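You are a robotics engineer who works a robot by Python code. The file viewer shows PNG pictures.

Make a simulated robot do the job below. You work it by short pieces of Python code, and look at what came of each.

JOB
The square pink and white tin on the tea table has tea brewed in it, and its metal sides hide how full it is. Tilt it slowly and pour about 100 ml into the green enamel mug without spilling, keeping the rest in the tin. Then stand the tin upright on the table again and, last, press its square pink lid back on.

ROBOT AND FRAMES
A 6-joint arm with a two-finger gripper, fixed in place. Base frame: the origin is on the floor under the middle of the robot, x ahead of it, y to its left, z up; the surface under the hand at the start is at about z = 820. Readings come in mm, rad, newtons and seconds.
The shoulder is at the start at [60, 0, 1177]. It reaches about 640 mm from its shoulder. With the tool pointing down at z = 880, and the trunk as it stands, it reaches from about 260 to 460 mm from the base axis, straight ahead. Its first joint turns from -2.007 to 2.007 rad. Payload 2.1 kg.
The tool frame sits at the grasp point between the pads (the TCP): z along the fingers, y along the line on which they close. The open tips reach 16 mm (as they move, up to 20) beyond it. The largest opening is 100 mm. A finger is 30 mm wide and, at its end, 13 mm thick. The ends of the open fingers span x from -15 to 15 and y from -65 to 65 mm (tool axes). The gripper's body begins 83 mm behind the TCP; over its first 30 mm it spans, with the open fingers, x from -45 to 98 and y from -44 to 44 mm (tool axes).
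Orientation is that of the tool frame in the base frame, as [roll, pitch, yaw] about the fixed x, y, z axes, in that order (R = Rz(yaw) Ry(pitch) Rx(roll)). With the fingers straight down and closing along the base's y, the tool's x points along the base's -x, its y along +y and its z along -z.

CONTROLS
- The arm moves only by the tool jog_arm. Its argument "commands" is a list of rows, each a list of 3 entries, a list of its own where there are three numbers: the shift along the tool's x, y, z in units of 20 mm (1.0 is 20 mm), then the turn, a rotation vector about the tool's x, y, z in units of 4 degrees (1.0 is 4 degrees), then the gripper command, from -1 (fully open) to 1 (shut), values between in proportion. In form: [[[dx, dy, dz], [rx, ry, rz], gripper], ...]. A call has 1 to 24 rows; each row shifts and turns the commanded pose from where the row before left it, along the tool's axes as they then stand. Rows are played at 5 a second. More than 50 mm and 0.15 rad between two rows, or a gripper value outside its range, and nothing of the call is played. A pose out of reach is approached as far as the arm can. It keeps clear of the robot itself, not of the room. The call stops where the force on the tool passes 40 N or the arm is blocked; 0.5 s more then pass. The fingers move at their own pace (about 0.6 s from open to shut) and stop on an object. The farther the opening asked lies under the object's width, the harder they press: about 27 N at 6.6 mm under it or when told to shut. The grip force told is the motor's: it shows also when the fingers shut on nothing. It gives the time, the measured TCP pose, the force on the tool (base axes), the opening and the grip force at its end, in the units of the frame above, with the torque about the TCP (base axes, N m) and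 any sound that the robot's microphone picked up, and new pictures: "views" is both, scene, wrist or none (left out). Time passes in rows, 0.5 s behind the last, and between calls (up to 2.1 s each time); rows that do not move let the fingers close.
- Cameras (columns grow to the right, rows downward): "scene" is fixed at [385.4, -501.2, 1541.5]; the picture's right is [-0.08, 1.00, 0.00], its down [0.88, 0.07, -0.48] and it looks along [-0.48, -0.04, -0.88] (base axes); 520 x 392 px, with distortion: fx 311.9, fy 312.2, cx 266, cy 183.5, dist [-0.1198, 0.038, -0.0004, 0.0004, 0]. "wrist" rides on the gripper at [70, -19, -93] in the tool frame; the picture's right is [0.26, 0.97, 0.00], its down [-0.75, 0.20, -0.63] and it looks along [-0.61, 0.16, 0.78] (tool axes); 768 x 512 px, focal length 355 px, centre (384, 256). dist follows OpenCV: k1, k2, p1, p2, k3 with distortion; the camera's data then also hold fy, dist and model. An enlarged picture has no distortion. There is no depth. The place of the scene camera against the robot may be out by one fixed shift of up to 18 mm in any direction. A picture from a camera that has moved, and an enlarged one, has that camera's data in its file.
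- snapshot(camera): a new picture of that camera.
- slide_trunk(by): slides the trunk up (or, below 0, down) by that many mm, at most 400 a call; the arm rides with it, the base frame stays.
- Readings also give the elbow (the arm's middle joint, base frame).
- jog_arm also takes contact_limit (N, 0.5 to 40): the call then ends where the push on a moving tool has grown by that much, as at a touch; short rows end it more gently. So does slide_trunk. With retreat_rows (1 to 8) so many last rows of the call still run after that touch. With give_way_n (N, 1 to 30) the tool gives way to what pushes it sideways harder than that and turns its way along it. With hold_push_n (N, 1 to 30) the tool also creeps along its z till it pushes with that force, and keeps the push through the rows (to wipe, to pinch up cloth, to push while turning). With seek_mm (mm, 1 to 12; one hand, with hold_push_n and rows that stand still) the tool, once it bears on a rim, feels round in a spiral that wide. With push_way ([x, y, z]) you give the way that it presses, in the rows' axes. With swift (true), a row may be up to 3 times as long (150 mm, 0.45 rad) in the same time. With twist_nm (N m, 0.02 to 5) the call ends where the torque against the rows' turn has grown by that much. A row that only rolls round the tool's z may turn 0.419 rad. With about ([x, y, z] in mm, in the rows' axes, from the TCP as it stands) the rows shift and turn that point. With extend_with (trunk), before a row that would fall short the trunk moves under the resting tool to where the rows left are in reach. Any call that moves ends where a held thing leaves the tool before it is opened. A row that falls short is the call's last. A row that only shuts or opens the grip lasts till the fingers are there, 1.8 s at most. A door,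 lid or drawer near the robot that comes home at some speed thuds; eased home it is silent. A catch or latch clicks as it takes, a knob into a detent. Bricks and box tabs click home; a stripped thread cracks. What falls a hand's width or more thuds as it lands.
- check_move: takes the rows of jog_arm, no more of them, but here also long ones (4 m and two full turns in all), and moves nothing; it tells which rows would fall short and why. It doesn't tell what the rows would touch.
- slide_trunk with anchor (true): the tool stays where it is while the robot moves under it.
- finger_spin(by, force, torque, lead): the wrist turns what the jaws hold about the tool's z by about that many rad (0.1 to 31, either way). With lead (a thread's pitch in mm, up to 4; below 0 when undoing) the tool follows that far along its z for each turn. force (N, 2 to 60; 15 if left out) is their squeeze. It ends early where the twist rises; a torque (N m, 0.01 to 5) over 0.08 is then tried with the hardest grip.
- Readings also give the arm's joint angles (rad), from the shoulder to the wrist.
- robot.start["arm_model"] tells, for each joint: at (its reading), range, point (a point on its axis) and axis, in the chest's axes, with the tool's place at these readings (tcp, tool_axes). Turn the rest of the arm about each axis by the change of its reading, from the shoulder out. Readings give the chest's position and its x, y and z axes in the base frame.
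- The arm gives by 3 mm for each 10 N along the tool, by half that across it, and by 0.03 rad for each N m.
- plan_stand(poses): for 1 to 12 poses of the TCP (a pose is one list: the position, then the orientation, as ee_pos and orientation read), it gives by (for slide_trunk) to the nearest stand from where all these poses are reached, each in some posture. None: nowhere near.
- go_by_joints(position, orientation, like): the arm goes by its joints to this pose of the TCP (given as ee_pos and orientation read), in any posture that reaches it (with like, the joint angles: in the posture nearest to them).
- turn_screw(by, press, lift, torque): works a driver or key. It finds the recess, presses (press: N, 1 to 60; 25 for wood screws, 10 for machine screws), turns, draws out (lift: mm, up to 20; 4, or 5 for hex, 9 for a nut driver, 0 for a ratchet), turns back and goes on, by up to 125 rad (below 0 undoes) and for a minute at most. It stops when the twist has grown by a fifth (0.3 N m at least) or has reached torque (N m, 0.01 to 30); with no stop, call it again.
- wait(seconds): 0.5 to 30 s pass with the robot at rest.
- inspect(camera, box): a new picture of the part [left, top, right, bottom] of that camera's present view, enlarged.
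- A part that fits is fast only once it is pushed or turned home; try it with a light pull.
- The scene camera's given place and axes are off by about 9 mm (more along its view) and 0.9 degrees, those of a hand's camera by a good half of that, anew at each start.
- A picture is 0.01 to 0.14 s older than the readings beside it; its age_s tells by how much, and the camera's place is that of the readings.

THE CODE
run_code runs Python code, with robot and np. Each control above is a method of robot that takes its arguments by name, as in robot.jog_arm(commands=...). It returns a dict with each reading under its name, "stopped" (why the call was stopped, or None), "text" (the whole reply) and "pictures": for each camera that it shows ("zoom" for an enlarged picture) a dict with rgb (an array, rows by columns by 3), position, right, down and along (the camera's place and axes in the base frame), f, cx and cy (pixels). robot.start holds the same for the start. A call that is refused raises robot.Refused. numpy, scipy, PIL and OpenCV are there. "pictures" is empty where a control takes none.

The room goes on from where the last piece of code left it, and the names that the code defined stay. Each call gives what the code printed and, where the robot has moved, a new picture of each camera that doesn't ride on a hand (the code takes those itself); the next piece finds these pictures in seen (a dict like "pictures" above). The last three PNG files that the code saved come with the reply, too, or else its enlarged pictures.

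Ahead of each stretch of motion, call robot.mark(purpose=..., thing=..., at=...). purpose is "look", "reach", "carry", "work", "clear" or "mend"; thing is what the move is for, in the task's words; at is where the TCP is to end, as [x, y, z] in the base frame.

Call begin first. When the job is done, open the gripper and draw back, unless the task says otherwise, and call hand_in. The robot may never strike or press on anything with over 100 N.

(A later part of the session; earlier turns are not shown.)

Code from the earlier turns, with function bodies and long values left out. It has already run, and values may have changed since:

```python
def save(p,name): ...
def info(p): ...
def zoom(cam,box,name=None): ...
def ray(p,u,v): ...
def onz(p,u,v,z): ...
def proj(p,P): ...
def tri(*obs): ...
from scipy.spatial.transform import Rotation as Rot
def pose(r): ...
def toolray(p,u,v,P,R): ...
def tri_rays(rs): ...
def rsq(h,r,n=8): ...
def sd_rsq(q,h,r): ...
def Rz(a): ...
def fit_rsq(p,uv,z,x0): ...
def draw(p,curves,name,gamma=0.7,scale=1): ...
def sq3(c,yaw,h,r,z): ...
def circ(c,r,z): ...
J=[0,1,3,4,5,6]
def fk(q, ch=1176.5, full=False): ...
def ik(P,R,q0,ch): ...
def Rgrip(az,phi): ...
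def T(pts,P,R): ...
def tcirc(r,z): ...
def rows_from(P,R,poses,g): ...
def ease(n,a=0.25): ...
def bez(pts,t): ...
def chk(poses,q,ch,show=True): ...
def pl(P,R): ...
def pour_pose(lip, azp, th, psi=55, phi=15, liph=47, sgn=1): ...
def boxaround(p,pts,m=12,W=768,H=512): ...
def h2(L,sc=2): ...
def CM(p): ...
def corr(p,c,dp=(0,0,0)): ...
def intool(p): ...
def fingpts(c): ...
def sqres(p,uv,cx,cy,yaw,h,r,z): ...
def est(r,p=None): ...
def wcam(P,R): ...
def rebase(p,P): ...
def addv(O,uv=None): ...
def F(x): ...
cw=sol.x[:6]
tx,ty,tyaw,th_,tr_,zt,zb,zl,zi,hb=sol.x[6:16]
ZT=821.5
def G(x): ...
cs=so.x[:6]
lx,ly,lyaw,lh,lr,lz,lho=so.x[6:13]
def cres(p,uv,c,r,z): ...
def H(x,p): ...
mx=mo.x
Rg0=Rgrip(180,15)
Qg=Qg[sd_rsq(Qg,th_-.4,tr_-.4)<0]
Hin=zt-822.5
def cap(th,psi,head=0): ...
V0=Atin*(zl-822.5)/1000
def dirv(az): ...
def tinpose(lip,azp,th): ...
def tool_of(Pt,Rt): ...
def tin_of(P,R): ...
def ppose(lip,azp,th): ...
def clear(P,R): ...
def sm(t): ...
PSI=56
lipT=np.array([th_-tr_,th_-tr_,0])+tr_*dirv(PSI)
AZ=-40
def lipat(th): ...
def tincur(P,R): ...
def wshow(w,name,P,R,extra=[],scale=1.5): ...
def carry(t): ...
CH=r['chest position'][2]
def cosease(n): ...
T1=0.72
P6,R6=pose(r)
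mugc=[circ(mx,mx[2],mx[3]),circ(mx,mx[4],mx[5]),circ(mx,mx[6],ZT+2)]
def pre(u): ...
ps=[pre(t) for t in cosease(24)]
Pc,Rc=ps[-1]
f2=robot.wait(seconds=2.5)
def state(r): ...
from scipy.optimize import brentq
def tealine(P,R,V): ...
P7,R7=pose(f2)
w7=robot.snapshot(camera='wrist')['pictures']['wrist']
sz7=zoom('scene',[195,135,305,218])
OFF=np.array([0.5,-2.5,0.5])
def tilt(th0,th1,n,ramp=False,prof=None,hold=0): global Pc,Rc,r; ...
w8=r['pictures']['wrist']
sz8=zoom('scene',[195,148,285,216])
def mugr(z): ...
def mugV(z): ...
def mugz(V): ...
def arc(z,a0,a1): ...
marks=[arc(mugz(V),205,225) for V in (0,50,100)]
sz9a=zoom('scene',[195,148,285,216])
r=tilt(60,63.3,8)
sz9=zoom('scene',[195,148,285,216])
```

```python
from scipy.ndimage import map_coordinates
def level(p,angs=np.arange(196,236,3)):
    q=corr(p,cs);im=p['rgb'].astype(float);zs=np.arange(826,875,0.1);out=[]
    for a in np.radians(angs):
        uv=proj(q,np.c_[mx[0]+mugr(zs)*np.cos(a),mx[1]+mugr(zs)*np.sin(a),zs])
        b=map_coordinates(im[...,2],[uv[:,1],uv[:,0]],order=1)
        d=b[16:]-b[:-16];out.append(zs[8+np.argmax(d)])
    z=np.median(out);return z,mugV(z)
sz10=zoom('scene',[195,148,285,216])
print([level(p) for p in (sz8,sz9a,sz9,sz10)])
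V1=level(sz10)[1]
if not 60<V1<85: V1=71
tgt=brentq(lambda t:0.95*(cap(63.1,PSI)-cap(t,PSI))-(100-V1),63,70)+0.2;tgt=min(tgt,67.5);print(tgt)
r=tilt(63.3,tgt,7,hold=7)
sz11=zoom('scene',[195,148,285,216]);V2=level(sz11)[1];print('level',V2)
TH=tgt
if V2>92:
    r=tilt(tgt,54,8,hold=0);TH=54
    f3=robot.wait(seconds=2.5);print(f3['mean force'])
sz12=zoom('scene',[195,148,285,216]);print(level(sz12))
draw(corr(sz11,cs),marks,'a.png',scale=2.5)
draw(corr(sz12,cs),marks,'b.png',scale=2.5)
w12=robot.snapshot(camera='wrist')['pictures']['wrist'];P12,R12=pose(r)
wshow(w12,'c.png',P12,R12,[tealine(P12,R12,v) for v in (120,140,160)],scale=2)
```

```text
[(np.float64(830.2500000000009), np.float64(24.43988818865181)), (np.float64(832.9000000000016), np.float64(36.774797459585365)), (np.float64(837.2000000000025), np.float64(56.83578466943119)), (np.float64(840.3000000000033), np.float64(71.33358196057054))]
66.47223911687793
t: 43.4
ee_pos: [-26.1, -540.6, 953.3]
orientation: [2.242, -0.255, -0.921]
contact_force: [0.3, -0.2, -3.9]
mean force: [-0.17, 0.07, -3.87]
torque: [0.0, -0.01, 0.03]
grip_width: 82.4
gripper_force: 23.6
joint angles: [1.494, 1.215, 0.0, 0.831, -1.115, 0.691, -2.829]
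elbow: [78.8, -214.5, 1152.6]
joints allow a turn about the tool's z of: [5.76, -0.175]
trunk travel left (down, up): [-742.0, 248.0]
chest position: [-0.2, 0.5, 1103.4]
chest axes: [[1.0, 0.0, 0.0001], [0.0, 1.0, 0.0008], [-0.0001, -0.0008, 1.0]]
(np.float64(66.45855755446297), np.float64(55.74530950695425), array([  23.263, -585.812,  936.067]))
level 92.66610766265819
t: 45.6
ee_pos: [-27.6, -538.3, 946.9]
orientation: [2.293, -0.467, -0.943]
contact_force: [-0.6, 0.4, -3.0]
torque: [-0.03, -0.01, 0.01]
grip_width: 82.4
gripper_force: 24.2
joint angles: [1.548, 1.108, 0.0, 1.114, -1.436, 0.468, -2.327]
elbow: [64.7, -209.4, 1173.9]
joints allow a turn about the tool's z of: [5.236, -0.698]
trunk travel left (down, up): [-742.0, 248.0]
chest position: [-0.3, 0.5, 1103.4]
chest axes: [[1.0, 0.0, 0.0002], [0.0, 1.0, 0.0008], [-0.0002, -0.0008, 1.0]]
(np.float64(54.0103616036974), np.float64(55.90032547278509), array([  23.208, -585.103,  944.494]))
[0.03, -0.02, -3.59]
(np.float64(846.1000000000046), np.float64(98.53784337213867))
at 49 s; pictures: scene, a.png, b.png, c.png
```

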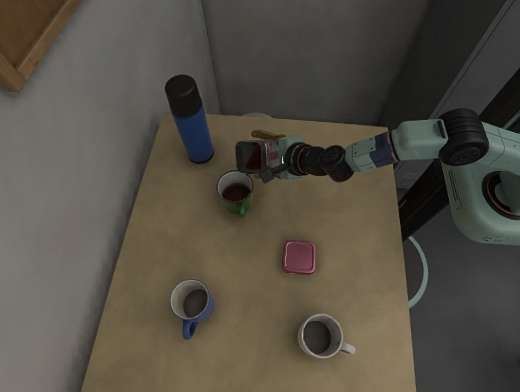

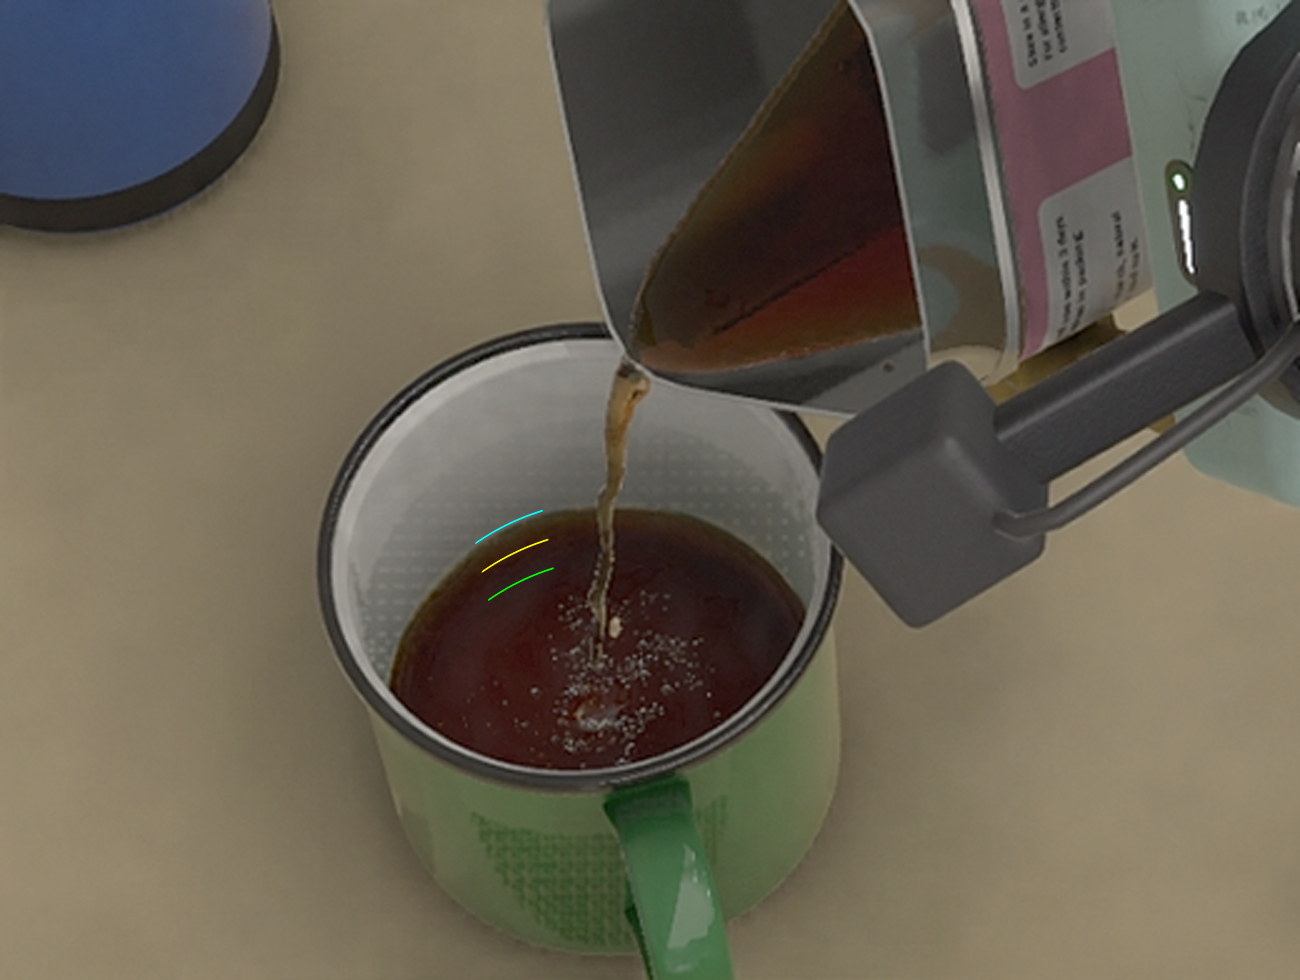

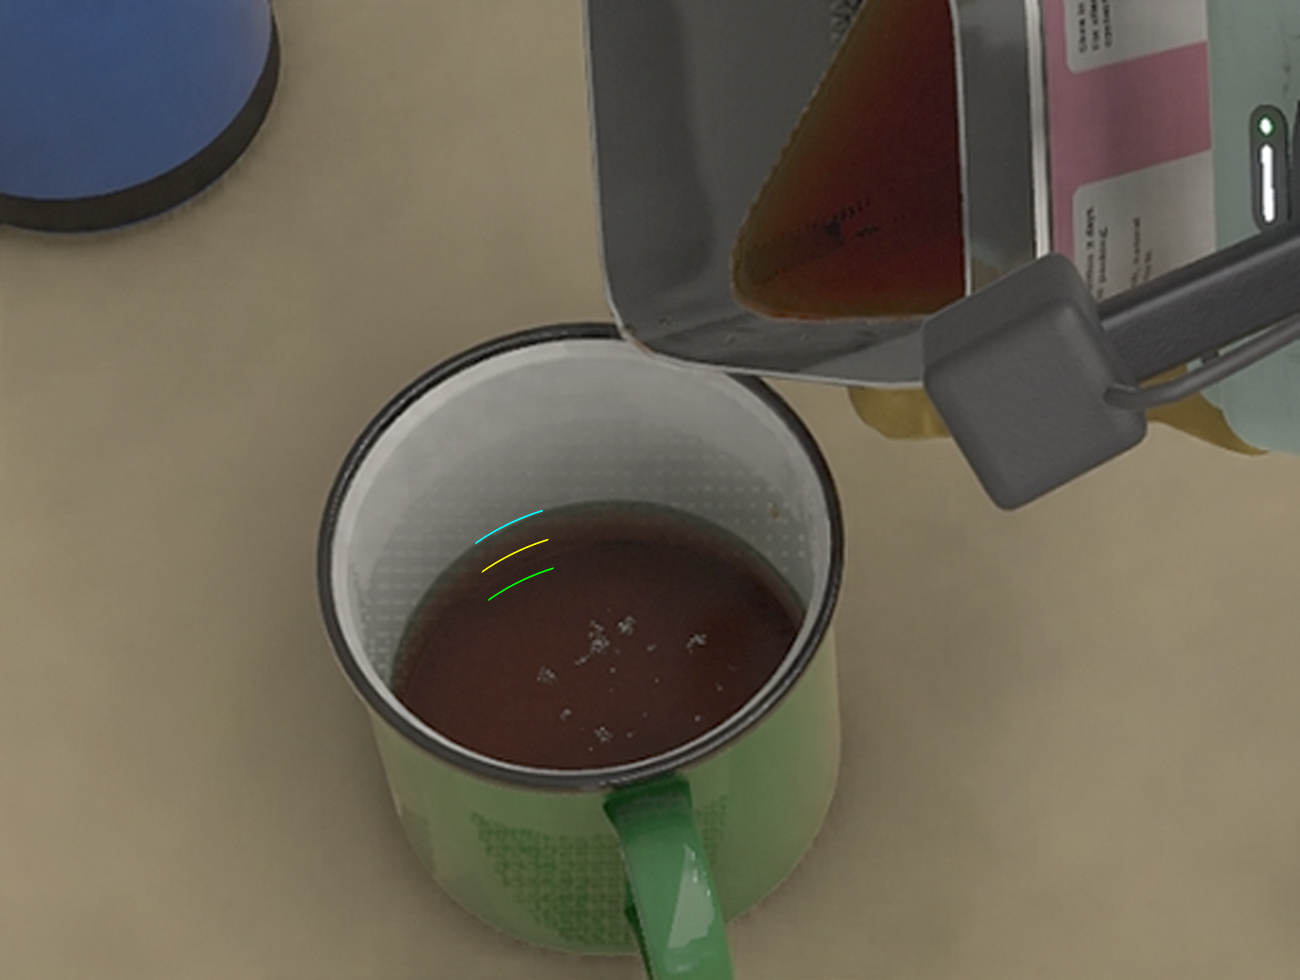

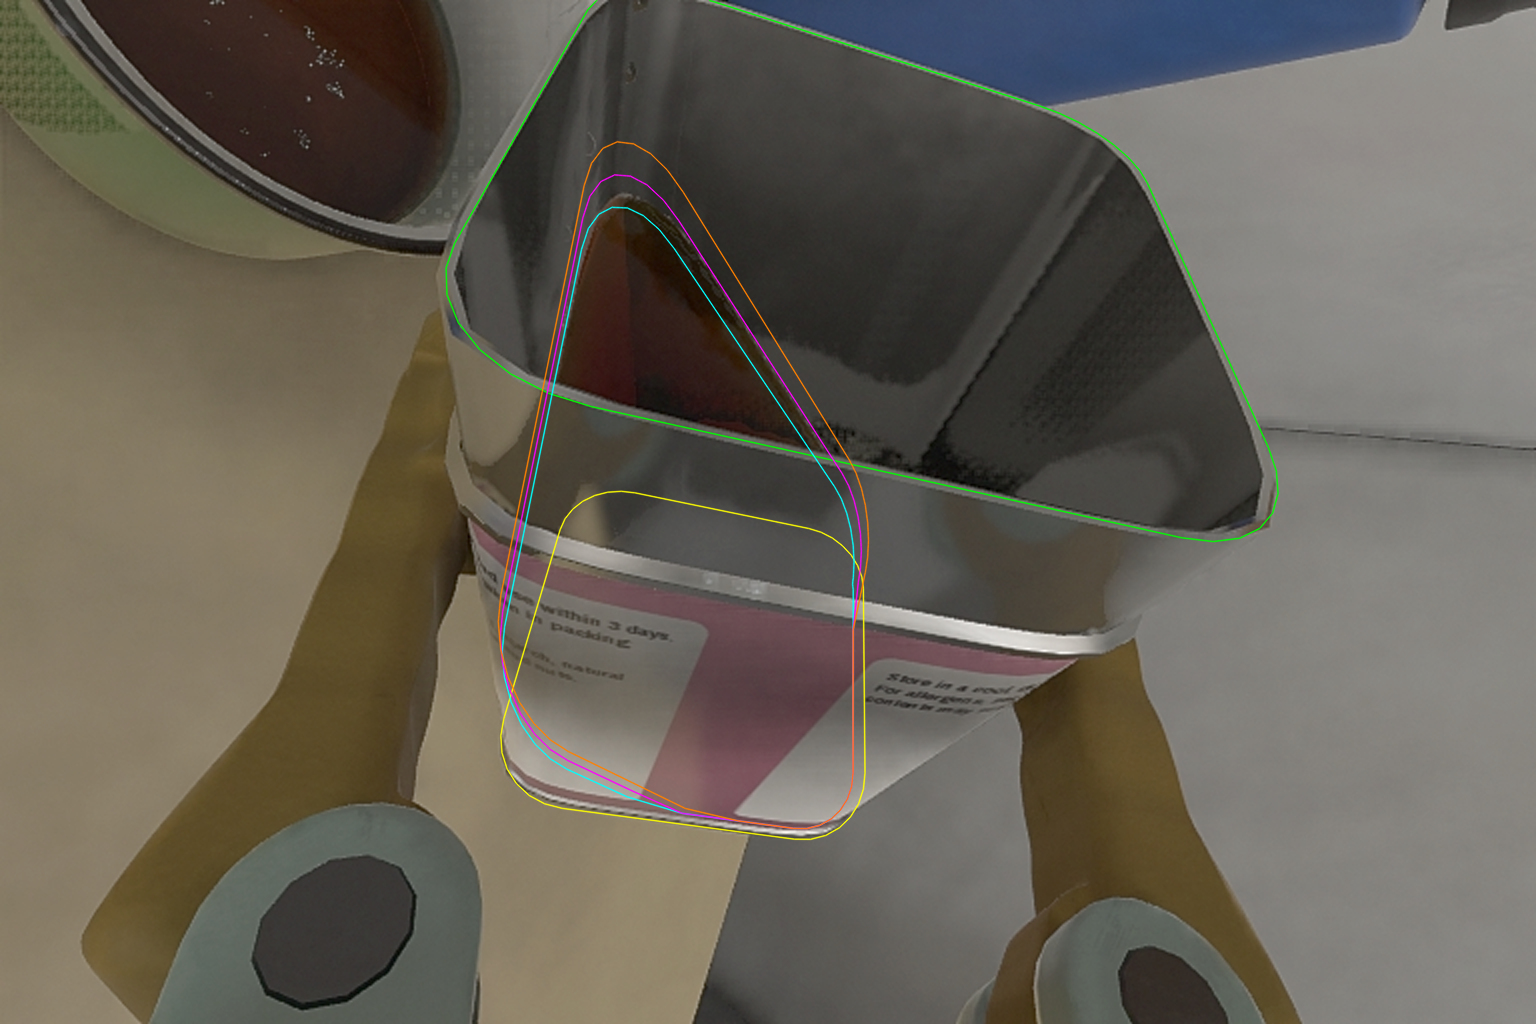

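```python
Pset=np.array([113.5,-234.,878.7])
robot.mark(purpose='carry',thing='square pink and white tin',at=Pset.tolist())
lipE=T(lipT,*tin_of(Pset+[0,0,12],Rg0))[0];lipS=lipat(54)+OFF
def back(t):
    lip=bez([lipS,lipS+[-12,22,48],[15,-440,1005],[85,-275,1000],lipE],t)
    th=54*(1-min(1,t/.55))**1.6
    a0=-180+PSI;azp=AZ+(a0-AZ)*min(1,t/.95)*(1.25-0.25*min(1,t/.95))
    return ppose(lip,azp,th)
def resample(fn,prof,w=200):
    ts=np.linspace(0,1,200);ps=[fn(t) for t in ts]
    d=[0]+[np.hypot(np.linalg.norm(b[0]-a[0]),w*Rot.from_matrix(a[1].T@b[1]).magnitude()) for a,b in zip(ps,ps[1:])]
    c=np.cumsum(d);return [fn(t) for t in np.interp(prof*c[-1],c,ts)]
ps=resample(back,ease(24,0.25))
q=np.array(r['joint angles'])[J];ok=True
for P,R in ps:
    q,e=ik(P,R,q,CH);c=clear(P,R);print(np.round(P),q,round(e,1),c);ok&=(e<1)and(c.min()>3)
rows=rows_from(Pc,Rc,ps,0);print(max(np.linalg.norm(a[0])*20 for a in rows),max(np.linalg.norm(a[1])*4 for a in rows))
c=robot.check_move(commands=rows)['text'];print(c,ok)
if ok and 'every row' in c:
    r=robot.jog_arm(commands=rows,views='wrist');print(r['text']);Pc,Rc=ps[-1];print(state(r))
    w13=r['pictures']['wrist'];wshow(w13,'a.png',*pose(r))
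    zz=zoom('scene',[190,140,320,238]);draw(corr(zz,cs),marks,'b.png',scale=2.5)
```

```text
[ -26. -537.  947.] [ 1.547  1.102  1.125 -1.452  0.469 -2.286] 0.0 [18. 56.  6. 70.]
[ -25. -534.  947.] [ 1.544  1.088  1.163 -1.51   0.471 -2.176] 0.0 [19. 55.  7. 71.]
[ -24. -530.  947.] [ 1.538  1.067  1.219 -1.596  0.48  -2.012] 0.0 [21. 54.  9. 72.]
[ -22. -523.  947.] [ 1.527  1.044  1.291 -1.706  0.503 -1.799] 0.0 [23. 53. 11. 73.]
[ -19. -515.  947.] [ 1.507  1.019  1.376 -1.822  0.549 -1.552] 0.0 [26. 53. 15. 75.]
[ -14. -504.  946.] [ 1.477  0.999  1.468 -1.916  0.625 -1.301] 0.0 [30. 52. 21. 78.]
[  -9. -492.  945.] [ 1.438  0.988  1.546 -1.963  0.715 -1.091] 0.0 [36. 53. 28. 81.]
[  -3. -479.  945.] [ 1.391  0.987  1.611 -1.969  0.812 -0.917] 0.0 [44. 53. 36. 84.]
[   4. -465.  944.] [ 1.337  0.995  1.659 -1.94   0.911 -0.772] 0.0 [53. 55. 46. 87.]
[  11. -449.  943.] [ 1.277  1.011  1.691 -1.884  1.007 -0.651] 0.0 [65. 56. 58. 90.]
[  19. -433.  942.] [ 1.213  1.031  1.707 -1.806  1.097 -0.552] 0.0 [78. 57. 72. 93.]
[  27. -415.  941.] [ 1.146  1.056  1.709 -1.712  1.179 -0.473] 0.0 [93. 59. 87. 95.]
[  35. -396.  940.] [ 1.08   1.081  1.699 -1.604  1.252 -0.414] 0.0 [111.  60. 103.  97.]
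[  43. -375.  939.] [ 1.015  1.103  1.68  -1.488  1.317 -0.378] 0.0 [130.  60. 122.  96.]
[  52. -354.  938.] [ 0.954  1.116  1.659 -1.364  1.369 -0.371] 0.0 [152.  60. 142.  95.]
[  61. -332.  937.] [ 0.898  1.13   1.63  -1.243  1.419 -0.373] 0.0 [174.  58. 163.  93.]
[  71. -311.  934.] [ 0.846  1.152  1.589 -1.127  1.47  -0.373] 0.0 [197.  56. 184.  91.]
[  81. -290.  930.] [ 0.8    1.183  1.533 -1.017  1.525 -0.372] 0.0 [219.  52. 205.  87.]
[  91. -270.  925.] [ 0.763  1.226  1.458 -0.911  1.584 -0.369] 0.0 [241.  46. 225.  81.]
[ 100. -255.  918.] [ 0.739  1.277  1.372 -0.827  1.639 -0.368] 0.0 [258.  39. 241.  74.]
[ 107. -245.  910.] [ 0.73   1.333  1.279 -0.765  1.69  -0.371] 0.0 [270.  32. 252.  67.]
[ 111. -239.  903.] [ 0.73   1.388  1.187 -0.725  1.735 -0.377] 0.0 [277.  25. 258.  60.]
[ 113. -235.  896.] [ 0.725  1.425  1.145 -0.708  1.745 -0.373] 0.0 [281.  17. 262.  52.]
[ 114. -234.  891.] [ 0.721  1.445  1.128 -0.704  1.744 -0.369] 0.0 [283.  12. 263.  47.]
23.610403936780145 7.192340639305174
every row is in reach True
t: 54.3
ee_pos: [114.8, -234.1, 889.4]
orientation: [3.135, -1.303, -3.133]
contact_force: [0.9, -0.5, -3.0]
torque: [0.01, 0.02, -0.01]
grip_width: 82.4
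gripper_force: 24.0
joint angles: [0.719, 1.445, 0.0, 1.133, -0.702, 1.738, -0.367]
elbow: [227.6, -144.2, 1099.8]
joints allow a turn about the tool's z of: [3.316, -2.618]
trunk travel left (down, up): [-742.0, 248.0]
chest position: [0.1, 1.0, 1103.4]
chest axes: [[1.0, 0.0, -0.0002], [0.0, 1.0, 0.0003], [0.0002, -0.0003, 1.0]]
(np.float64(0.35753607698282397), np.float64(16.233520033448237), array([  88.218, -267.753,  943.61 ]))
at 54 s; pictures: scene, a.png, b.png
```

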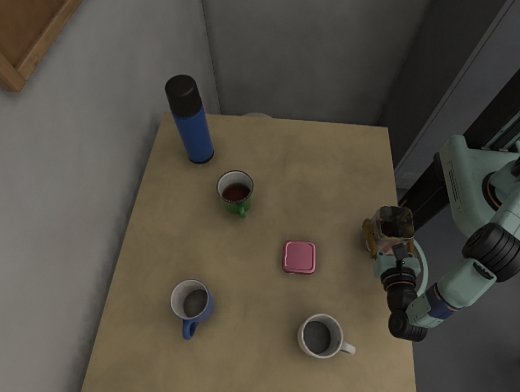

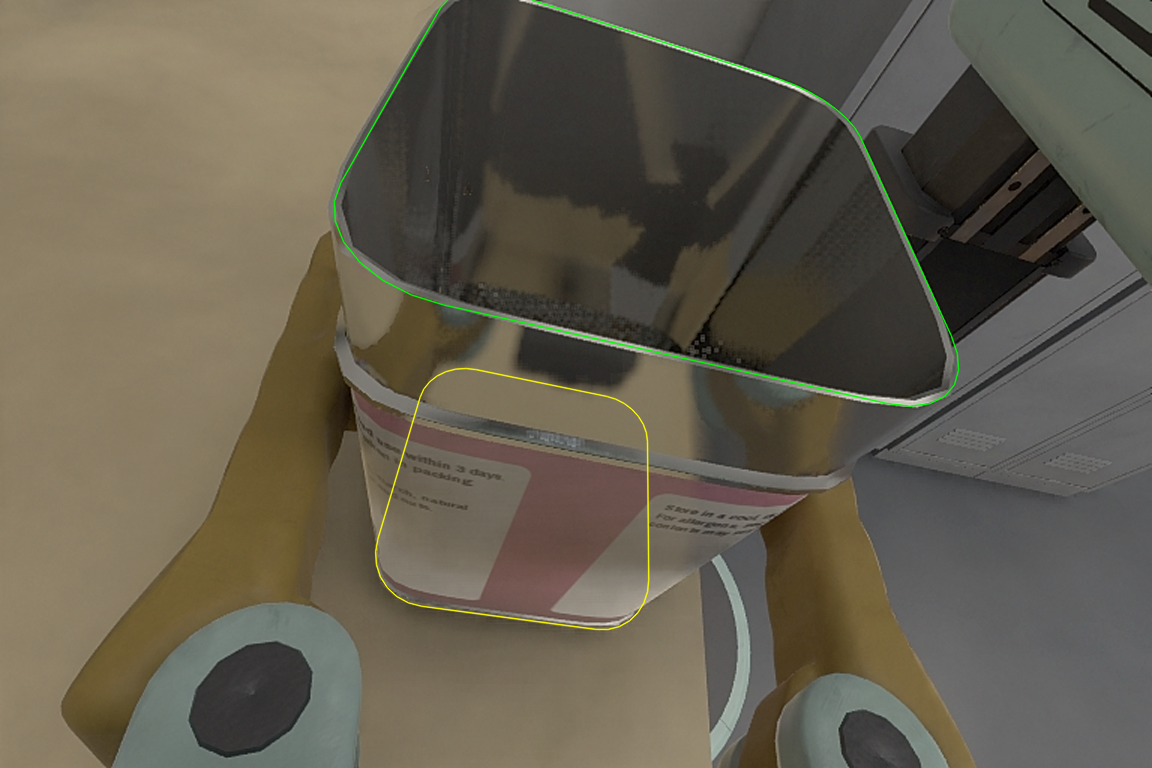

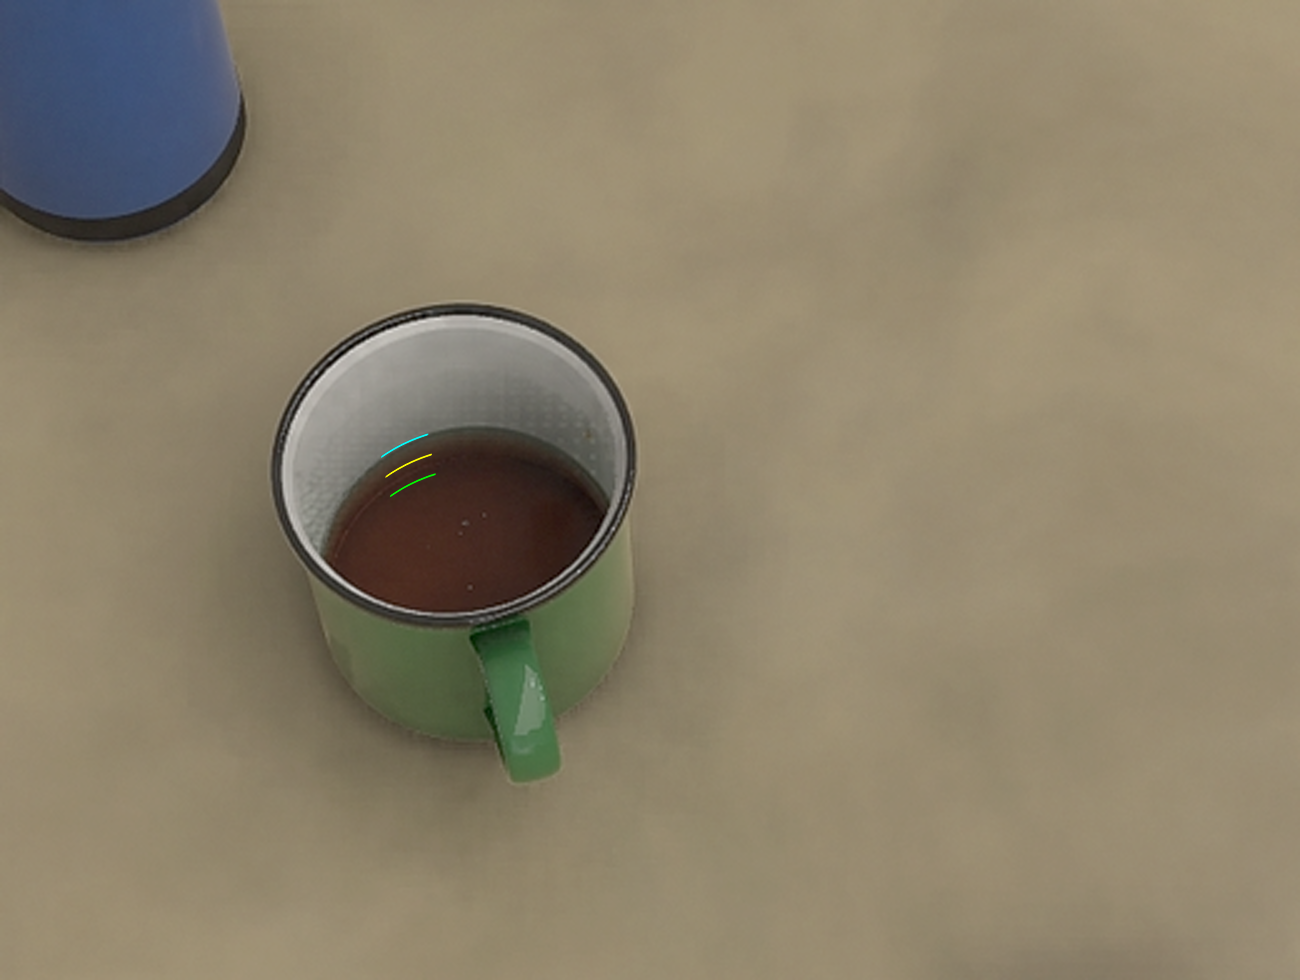

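```python
ps=[(Pc-[0,0,d],Rc) for d in (3,6,8.5,10,11,12,13)]
r=robot.jog_arm(commands=rows_from(Pc,Rc,ps,0),contact_limit=3.5,views='wrist');print(r['text'])
w14=r['pictures']['wrist'];P14,R14=pose(r);wshow(w14,'a.png',P14,R14)
sz14=zoom('scene',[340,195,440,270]);draw(corr(sz14,cs),tincur(P14,R14)+[tealine(P14,R14,V0-100)],'b.png',scale=2.5)
print(tin_of(P14,R14))
```

```text
t: 56.4
ee_pos: [114.5, -234.0, 879.3]
orientation: [3.135, -1.303, -3.133]
contact_force: [0.1, 0.5, -4.1]
torque: [0.02, -0.03, 0.0]
grip_width: 82.4
gripper_force: 24.2
joint angles: [0.719, 1.497, 0.0, 1.073, -0.703, 1.744, -0.372]
elbow: [224.3, -144.1, 1094.5]
joints allow a turn about the tool's z of: [3.316, -2.618]
trunk travel left (down, up): [-739.0, 251.0]
chest position: [0.1, 1.0, 1103.4]
chest axes: [[1.0, 0.0, -0.0002], [0.0, 1.0, 0.0003], [0.0002, -0.0003, 1.0]]
stopped in row 7: the force on the tool changed by as much as was asked; the commanded pose now lies on the row's line, as far along as the tool got
(array([ 117.825, -234.088,  933.748]), array([[-1.   ,  0.002, -0.006],
       [-0.002, -1.   , -0.002],
       [-0.006, -0.002,  1.   ]]))
at 56 s; pictures: scene, a.png, b.png
```

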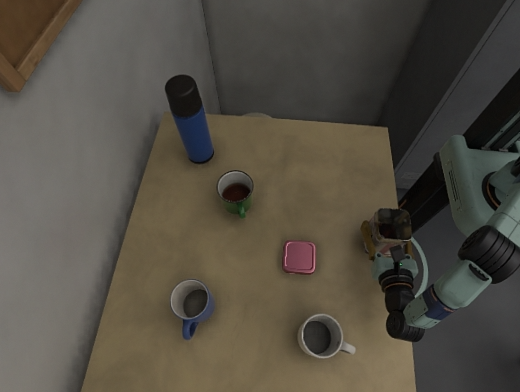

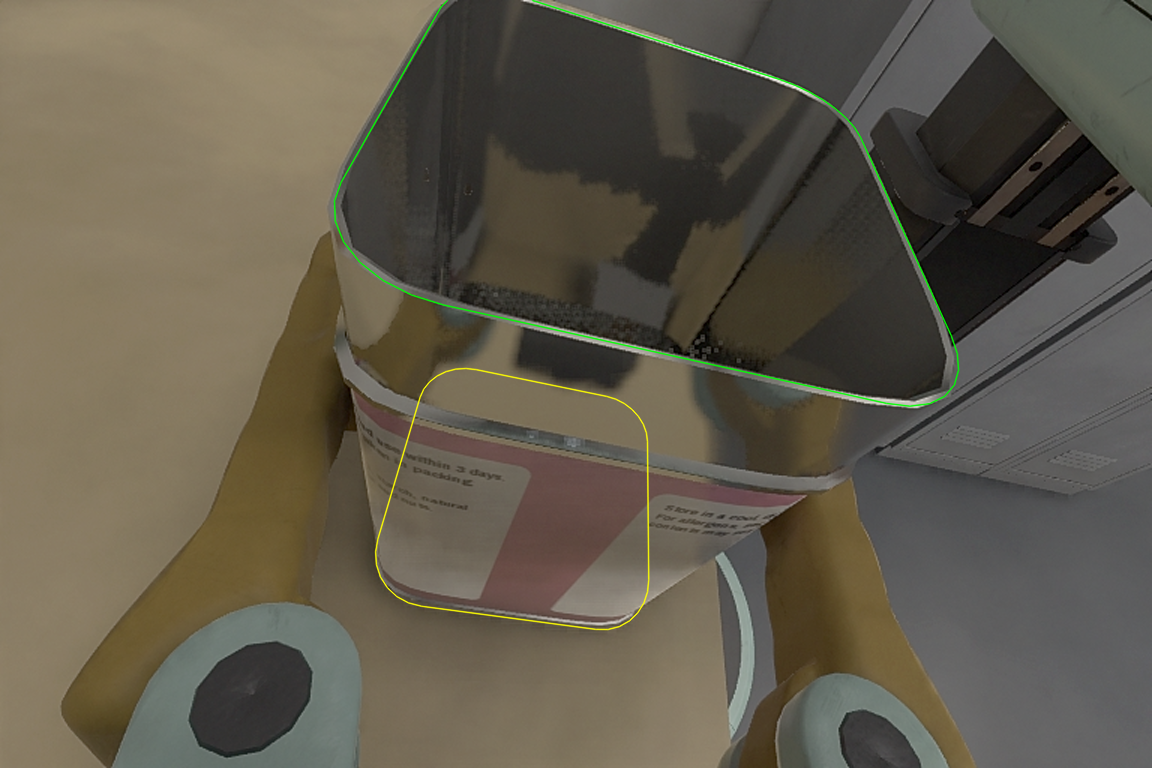

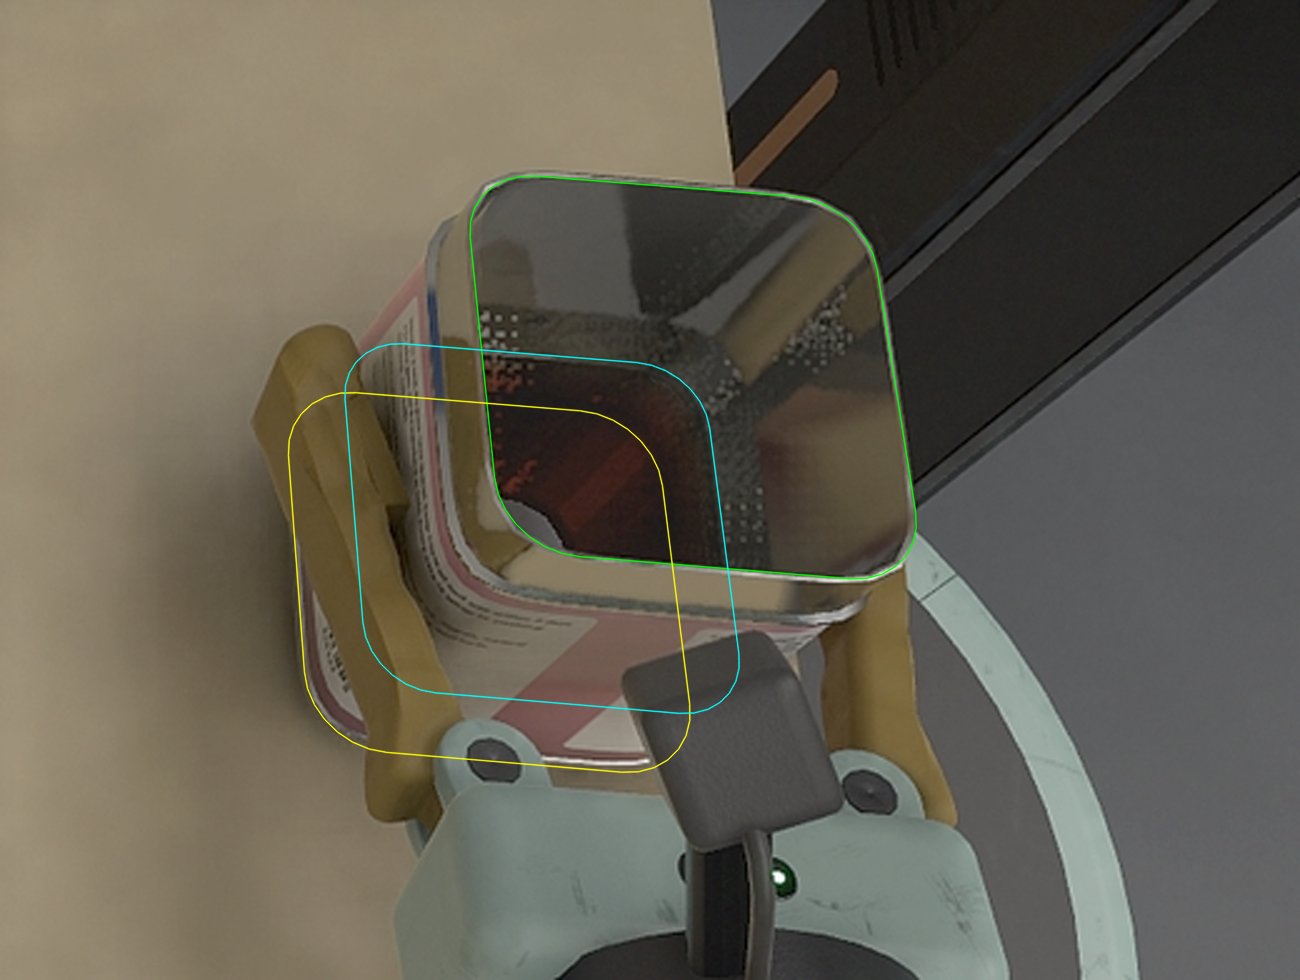

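```python
from scipy.spatial.transform import Slerp
Pc=P14.copy()
robot.mark(purpose='clear',thing='square pink and white tin',at=[150,-235,975])
ps=[(Pc-[0,0,1],Rc)]*4
r=robot.jog_arm(commands=rows_from(Pc,Rc,ps,[0,-0.6,-0.8,-1]),views='wrist');print(r['text']);w15=r['pictures']['wrist'];P15,R15=pose(r);Pc=P15.copy()
Rl=Rgrip(270,78);Pl=np.array([lx,ly+2,844.]);Plh=Pl+[0,0,45]
sl_=Slerp([0,1],Rot.from_matrix([Rc,Rl]))
def tolid(t):
    P=bez([Pc,Pc+[14,0,70],Pc+[25,0,135],[170,-300,1000],[lx,-420,970],Plh],t)
    return P,Rgrip(180+90*sm((t-.28)/.68),15+63*sm(t/0.95))
def cleartin(P,R,c):
    f=np.array([[x,sy*y,z] for x in np.linspace(-15,15,5) for sy in (1,-1) for z,ys in ((16,(52,65)),(0,(48,62)),(-20,(43,58)),(-35,(42,54)),(-50,(37,52)),(-62,(25,45))) for y in ys]+[[x,y,z] for x in (-45,0,45) for y in (-44,0,44) for z in (-83,-113)]+[[x,y,z] for x in (55,98) for y in (-40,0) for z in (-83,-120)])
    X=T(f,P,R);a=np.c_[sd_rsq(X[:,:2]-c,37.5,14),X[:,2]-934]
    return (np.linalg.norm(np.maximum(a,0),axis=1)+np.minimum(a.max(1),0)).min()
ps=resample(tolid,ease(24,0.18));q=np.array(r['joint angles'])[J];ok=r['grip_width']>98
for P,R in ps:
    q,e=ik(P,R,q,CH);c=cleartin(P,R,[118,-234]);print(np.round(P),q,round(e,1),round(c,1));ok&=(e<1)and(c>4)
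print(ik(Pl,Rl,q,CH))
rows=rows_from(Pc,Rc,ps,-1);ml,mr=max(np.linalg.norm(a[0])*20 for a in rows),max(np.linalg.norm(a[1])*4 for a in rows);print(ml,mr)
c=robot.check_move(commands=rows)['text'];print(c,ok)
if ok and 'every row' in c and mr<8.5:
    robot.mark(purpose='reach',thing='square pink lid',at=Pl.round(0).tolist())
    r=robot.jog_arm(commands=rows,views='wrist');print(r['text']);Pc,Rc=ps[-1]
    w16=r['pictures']['wrist'];P16,R16=pose(r)
    lidc=[sq3([lx,ly],lyaw,lh,lr,lz),sq3([lx,ly],lyaw,lho,15,ZT+.7)]
    draw(corr(rebase(w16,P16),cw),lidc,'a.png',scale=2)
    sz16=zoom('scene',[345,195,435,263]);draw(corr(sz16,cs),tincur(P15,R15),'b.png',scale=2.5)
```

```text
t: 57.6
ee_pos: [114.4, -234.4, 877.1]
orientation: [3.14, -1.31, -3.14]
contact_force: [0.6, 0.4, -0.7]
mean force: [0.1, -0.11, 0.3]
torque: [0.03, 0.01, -0.01]
grip_width: 99.7
gripper_force: 0.1
joint angles: [0.719, 1.506, 0.0, 1.065, -0.705, 1.745, -0.372]
elbow: [223.6, -146.7, 1088.9]
joints allow a turn about the tool's z of: [3.316, -2.618]
trunk travel left (down, up): [-739.0, 251.0]
chest position: [0.2, -0.1, 1104.4]
chest axes: [[1.0, 0.0, 0.0], [0.0, 1.0, 0.0], [0.0, 0.0, 1.0]]
[ 116. -234.  883.] [ 0.719  1.488  1.071 -0.703  1.754 -0.377] 0.0 4.5
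[ 118. -234.  895.] [ 0.715  1.432  1.12  -0.698  1.754 -0.38 ] 0.0 5.0
[ 121. -235.  912.] [ 0.713  1.34   1.193 -0.688  1.744 -0.389] 0.0 4.4
[ 126. -237.  933.] [ 0.716  1.216  1.273 -0.672  1.723 -0.415] 0.0 3.3
[ 132. -243.  952.] [ 0.731  1.092  1.327 -0.652  1.693 -0.461] 0.0 4.5
[ 138. -251.  966.] [ 0.752  0.985  1.358 -0.635  1.649 -0.521] 0.0 10.8
[ 143. -261.  975.] [ 0.761  0.882  1.427 -0.642  1.564 -0.585] 0.0 19.0
[ 147. -270.  979.] [ 0.768  0.793  1.504 -0.66   1.463 -0.655] 0.0 23.7
[ 150. -280.  982.] [ 0.782  0.715  1.577 -0.679  1.358 -0.734] 0.0 26.3
[ 153. -290.  984.] [ 0.803  0.649  1.642 -0.697  1.252 -0.825] 0.0 27.6
[ 156. -300.  984.] [ 0.833  0.595  1.694 -0.707  1.147 -0.931] 0.0 27.8
[ 159. -310.  983.] [ 0.872  0.554  1.731 -0.707  1.045 -1.055] 0.0 27.1
[ 161. -320.  981.] [ 0.918  0.528  1.751 -0.691  0.949 -1.2  ] 0.0 25.5
[ 164. -331.  978.] [ 0.97   0.518  1.751 -0.653  0.865 -1.37 ] 0.0 26.0
[ 166. -342.  975.] [ 1.024  0.526  1.729 -0.59   0.796 -1.567] 0.0 33.7
[ 168. -354.  970.] [ 1.077  0.552  1.685 -0.504  0.75  -1.786] 0.0 46.2
[ 170. -365.  965.] [ 1.128  0.595  1.617 -0.401  0.73  -2.018] 0.0 61.3
[ 172. -378.  958.] [ 1.173  0.657  1.525 -0.297  0.739 -2.247] 0.0 76.7
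[ 173. -390.  949.] [ 1.211  0.738  1.407 -0.205  0.773 -2.457] 0.0 93.2
[ 175. -403.  937.] [ 1.242  0.839  1.264 -0.134  0.825 -2.635] 0.0 97.7
[ 176. -416.  922.] [ 1.263  0.949  1.117 -0.092  0.873 -2.756] 0.0 100.7
[ 176. -423.  907.] [ 1.272  1.033  1.026 -0.08   0.883 -2.798] 0.0 100.7
[ 177. -426.  895.] [ 1.274  1.08   0.991 -0.08   0.872 -2.799] 0.0 99.1
[ 177. -427.  889.] [ 1.274  1.099  0.982 -0.08   0.862 -2.799] 0.0 98.0
(array([ 1.274,  1.228,  0.947, -0.088,  0.768, -2.788]), np.float64(1.0828741257181713e-09))
21.58832836985885 7.179871661023845
every row is in reach False
at 58 s; pictures: scene
```

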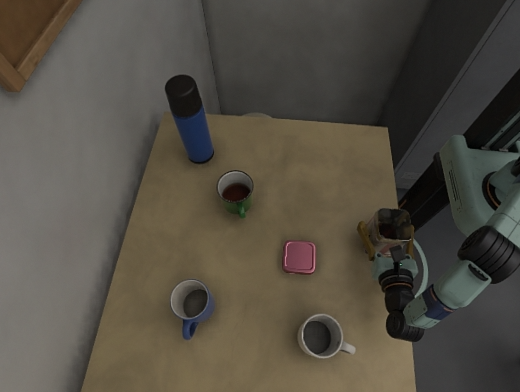

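```python
Rl=Rgrip(90,102)
z0,z1=Rc[:,2],Rl[:,2];ax=np.cross(z0,z1);ang=np.arcsin(np.linalg.norm(ax));ax/=np.linalg.norm(ax)
roll=Rot.from_matrix((Rot.from_rotvec(ax*ang).as_matrix()@Rc).T@Rl).as_rotvec()[2];print(np.degrees([ang,roll]))
Rs,Ps=Rc.copy(),Pc.copy()
def tolid(t):
    P=bez([Ps,Ps+[24,0,60],Ps+[45,6,135],[172,-300,1005],[lx,-420,970],Plh],t)
    Ra=Rgrip(180,15+75*sm(t/0.9))@Rz(np.pi/2*sm((t-.25)/.72))
    return P,Rot.from_rotvec([-np.radians(12)*sm((t-.3)/.6),0,0]).as_matrix()@Ra
print(np.abs(tolid(1)[1]-Rl).max())
ps=resample(tolid,ease(24,0.18));q=np.array(r['joint angles'])[J];ok=np.abs(tolid(1)[1]-Rl).max()<1e-3
for P,R in ps:
    q,e=ik(P,R,q,CH);c=cleartin(P,R,[118,-234.4]);print(np.round(P),q,round(e,1),round(c,1));ok&=(e<1)and(c>4)
print(ik(Pl,Rl,q,CH))
rows=rows_from(Pc,Rc,ps,-1);ml,mr=max(np.linalg.norm(a[0])*20 for a in rows),max(np.linalg.norm(a[1])*4 for a in rows);print(ml,mr)
c=robot.check_move(commands=rows)['text'];print(c,ok)
c2=robot.check_move(commands=rows_from(Pc,Rc,ps[1::2]+[(Pl,Rl),(Pl+[0,20,100],Rl),(np.array([130,-300,985]),Rl),(np.array([118,-232,985]),Rl),(np.array([118,-232,935]),Rl)],-1))['text'];print(c2)
if ok and 'every row' in c and 'every row' in c2 and mr<8.5:
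    robot.mark(purpose='reach',thing='square pink lid',at=Pl.round(0).tolist())
    r=robot.jog_arm(commands=rows,views='wrist');print(r['text']);Pc,Rc=ps[-1]
    w16=r['pictures']['wrist'];P16,R16=pose(r)
    lidc=[sq3([lx,ly],lyaw,lh,lr,lz),sq3([lx,ly],lyaw,lho,15,ZT+.7)]
    draw(corr(rebase(w16,P16),cw),lidc,'a.png',scale=2)
    sz16=zoom('scene',[345,195,435,263]);draw(corr(sz16,cs),tincur(P15,R15),'b.png',scale=2.5)
```

```text
[75.335 99.222]
3.3306690738754696e-16
[ 117. -234.  883.] [ 0.717  1.491  1.063 -0.702  1.759 -0.38 ] 0.0 5.2
[ 121. -234.  895.] [ 0.71   1.435  1.103 -0.692  1.761 -0.386] 0.0 5.5
[ 127. -235.  911.] [ 0.704  1.338  1.173 -0.675  1.747 -0.398] 0.0 5.2
[ 135. -237.  931.] [ 0.706  1.206  1.256 -0.649  1.712 -0.424] 0.0 8.1
[ 141. -241.  948.] [ 0.721  1.072  1.322 -0.62   1.664 -0.467] 0.0 5.2
[ 147. -248.  962.] [ 0.749  0.96   1.36  -0.589  1.613 -0.493] 0.0 4.9
[ 152. -256.  971.] [ 0.782  0.876  1.381 -0.56   1.561 -0.474] 0.0 10.7
[ 155. -265.  977.] [ 0.817  0.812  1.395 -0.533  1.508 -0.431] 0.0 14.8
[ 158. -273.  980.] [ 0.852  0.762  1.404 -0.507  1.453 -0.377] 0.0 20.6
[ 161. -283.  983.] [ 0.889  0.722  1.412 -0.48   1.397 -0.316] 0.0 25.3
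[ 163. -292.  984.] [ 0.926  0.692  1.417 -0.451  1.339 -0.253] 0.0 27.6
[ 165. -302.  984.] [ 0.965  0.67   1.42  -0.421  1.28  -0.19 ] 0.0 30.0
[ 167. -313.  983.] [ 1.004  0.657  1.421 -0.389  1.22  -0.126] 0.0 34.0
[ 168. -324.  981.] [ 1.043  0.652  1.417 -0.353  1.16  -0.064] 0.0 42.7
[ 170. -336.  978.] [ 1.082  0.655  1.41  -0.314  1.101 -0.005] 0.0 54.9
[ 171. -348.  974.] [ 1.121  0.669  1.395 -0.273  1.045  0.052] 0.0 69.4
[ 172. -360.  968.] [ 1.158  0.693  1.373 -0.228  0.992  0.105] 0.0 85.2
[ 174. -373.  961.] [ 1.193  0.729  1.339 -0.181  0.946  0.156] 0.0 94.8
[ 175. -387.  952.] [ 1.225  0.78   1.289 -0.135  0.908  0.207] 0.0 82.7
[ 176. -402.  940.] [ 1.251  0.853  1.215 -0.097  0.884  0.259] 0.0 71.9
[ 176. -415.  924.] [ 1.266  0.946  1.114 -0.081  0.883  0.313] 0.0 59.7
[ 177. -423.  908.] [ 1.271  1.029  1.03  -0.079  0.884  0.341] 0.0 51.2
[ 177. -426.  895.] [ 1.273  1.078  0.992 -0.08   0.872  0.343] 0.0 46.7
[ 177. -427.  889.] [ 1.274  1.099  0.982 -0.08   0.862  0.343] 0.0 44.9
(array([ 1.274,  1.228,  0.947, -0.088,  0.768,  0.354]), np.float64(1.1427655755602908e-13))
20.87070706948943 7.754584539424155
every row is in reach True
every row is in reach
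t: 62.9
ee_pos: [176.6, -425.3, 890.6]
orientation: [3.137, 0.207, 1.571]
contact_force: [-0.9, 0.0, 0.6]
torque: [0.0, 0.02, 0.01]
grip_width: 99.7
gripper_force: 0.1
joint angles: [1.278, 1.086, 0.0, 0.998, -0.072, 0.859, 0.335]
elbow: [123.1, -197.8, 1179.8]
joints allow a turn about the tool's z of: [2.618, -3.316]
trunk travel left (down, up): [-739.0, 251.0]
chest position: [0.2, -0.1, 1104.4]
chest axes: [[1.0, 0.0, 0.0], [0.0, 1.0, 0.0], [0.0, 0.0, 1.0]]
at 63 s; pictures: scene, a.png, b.png
```

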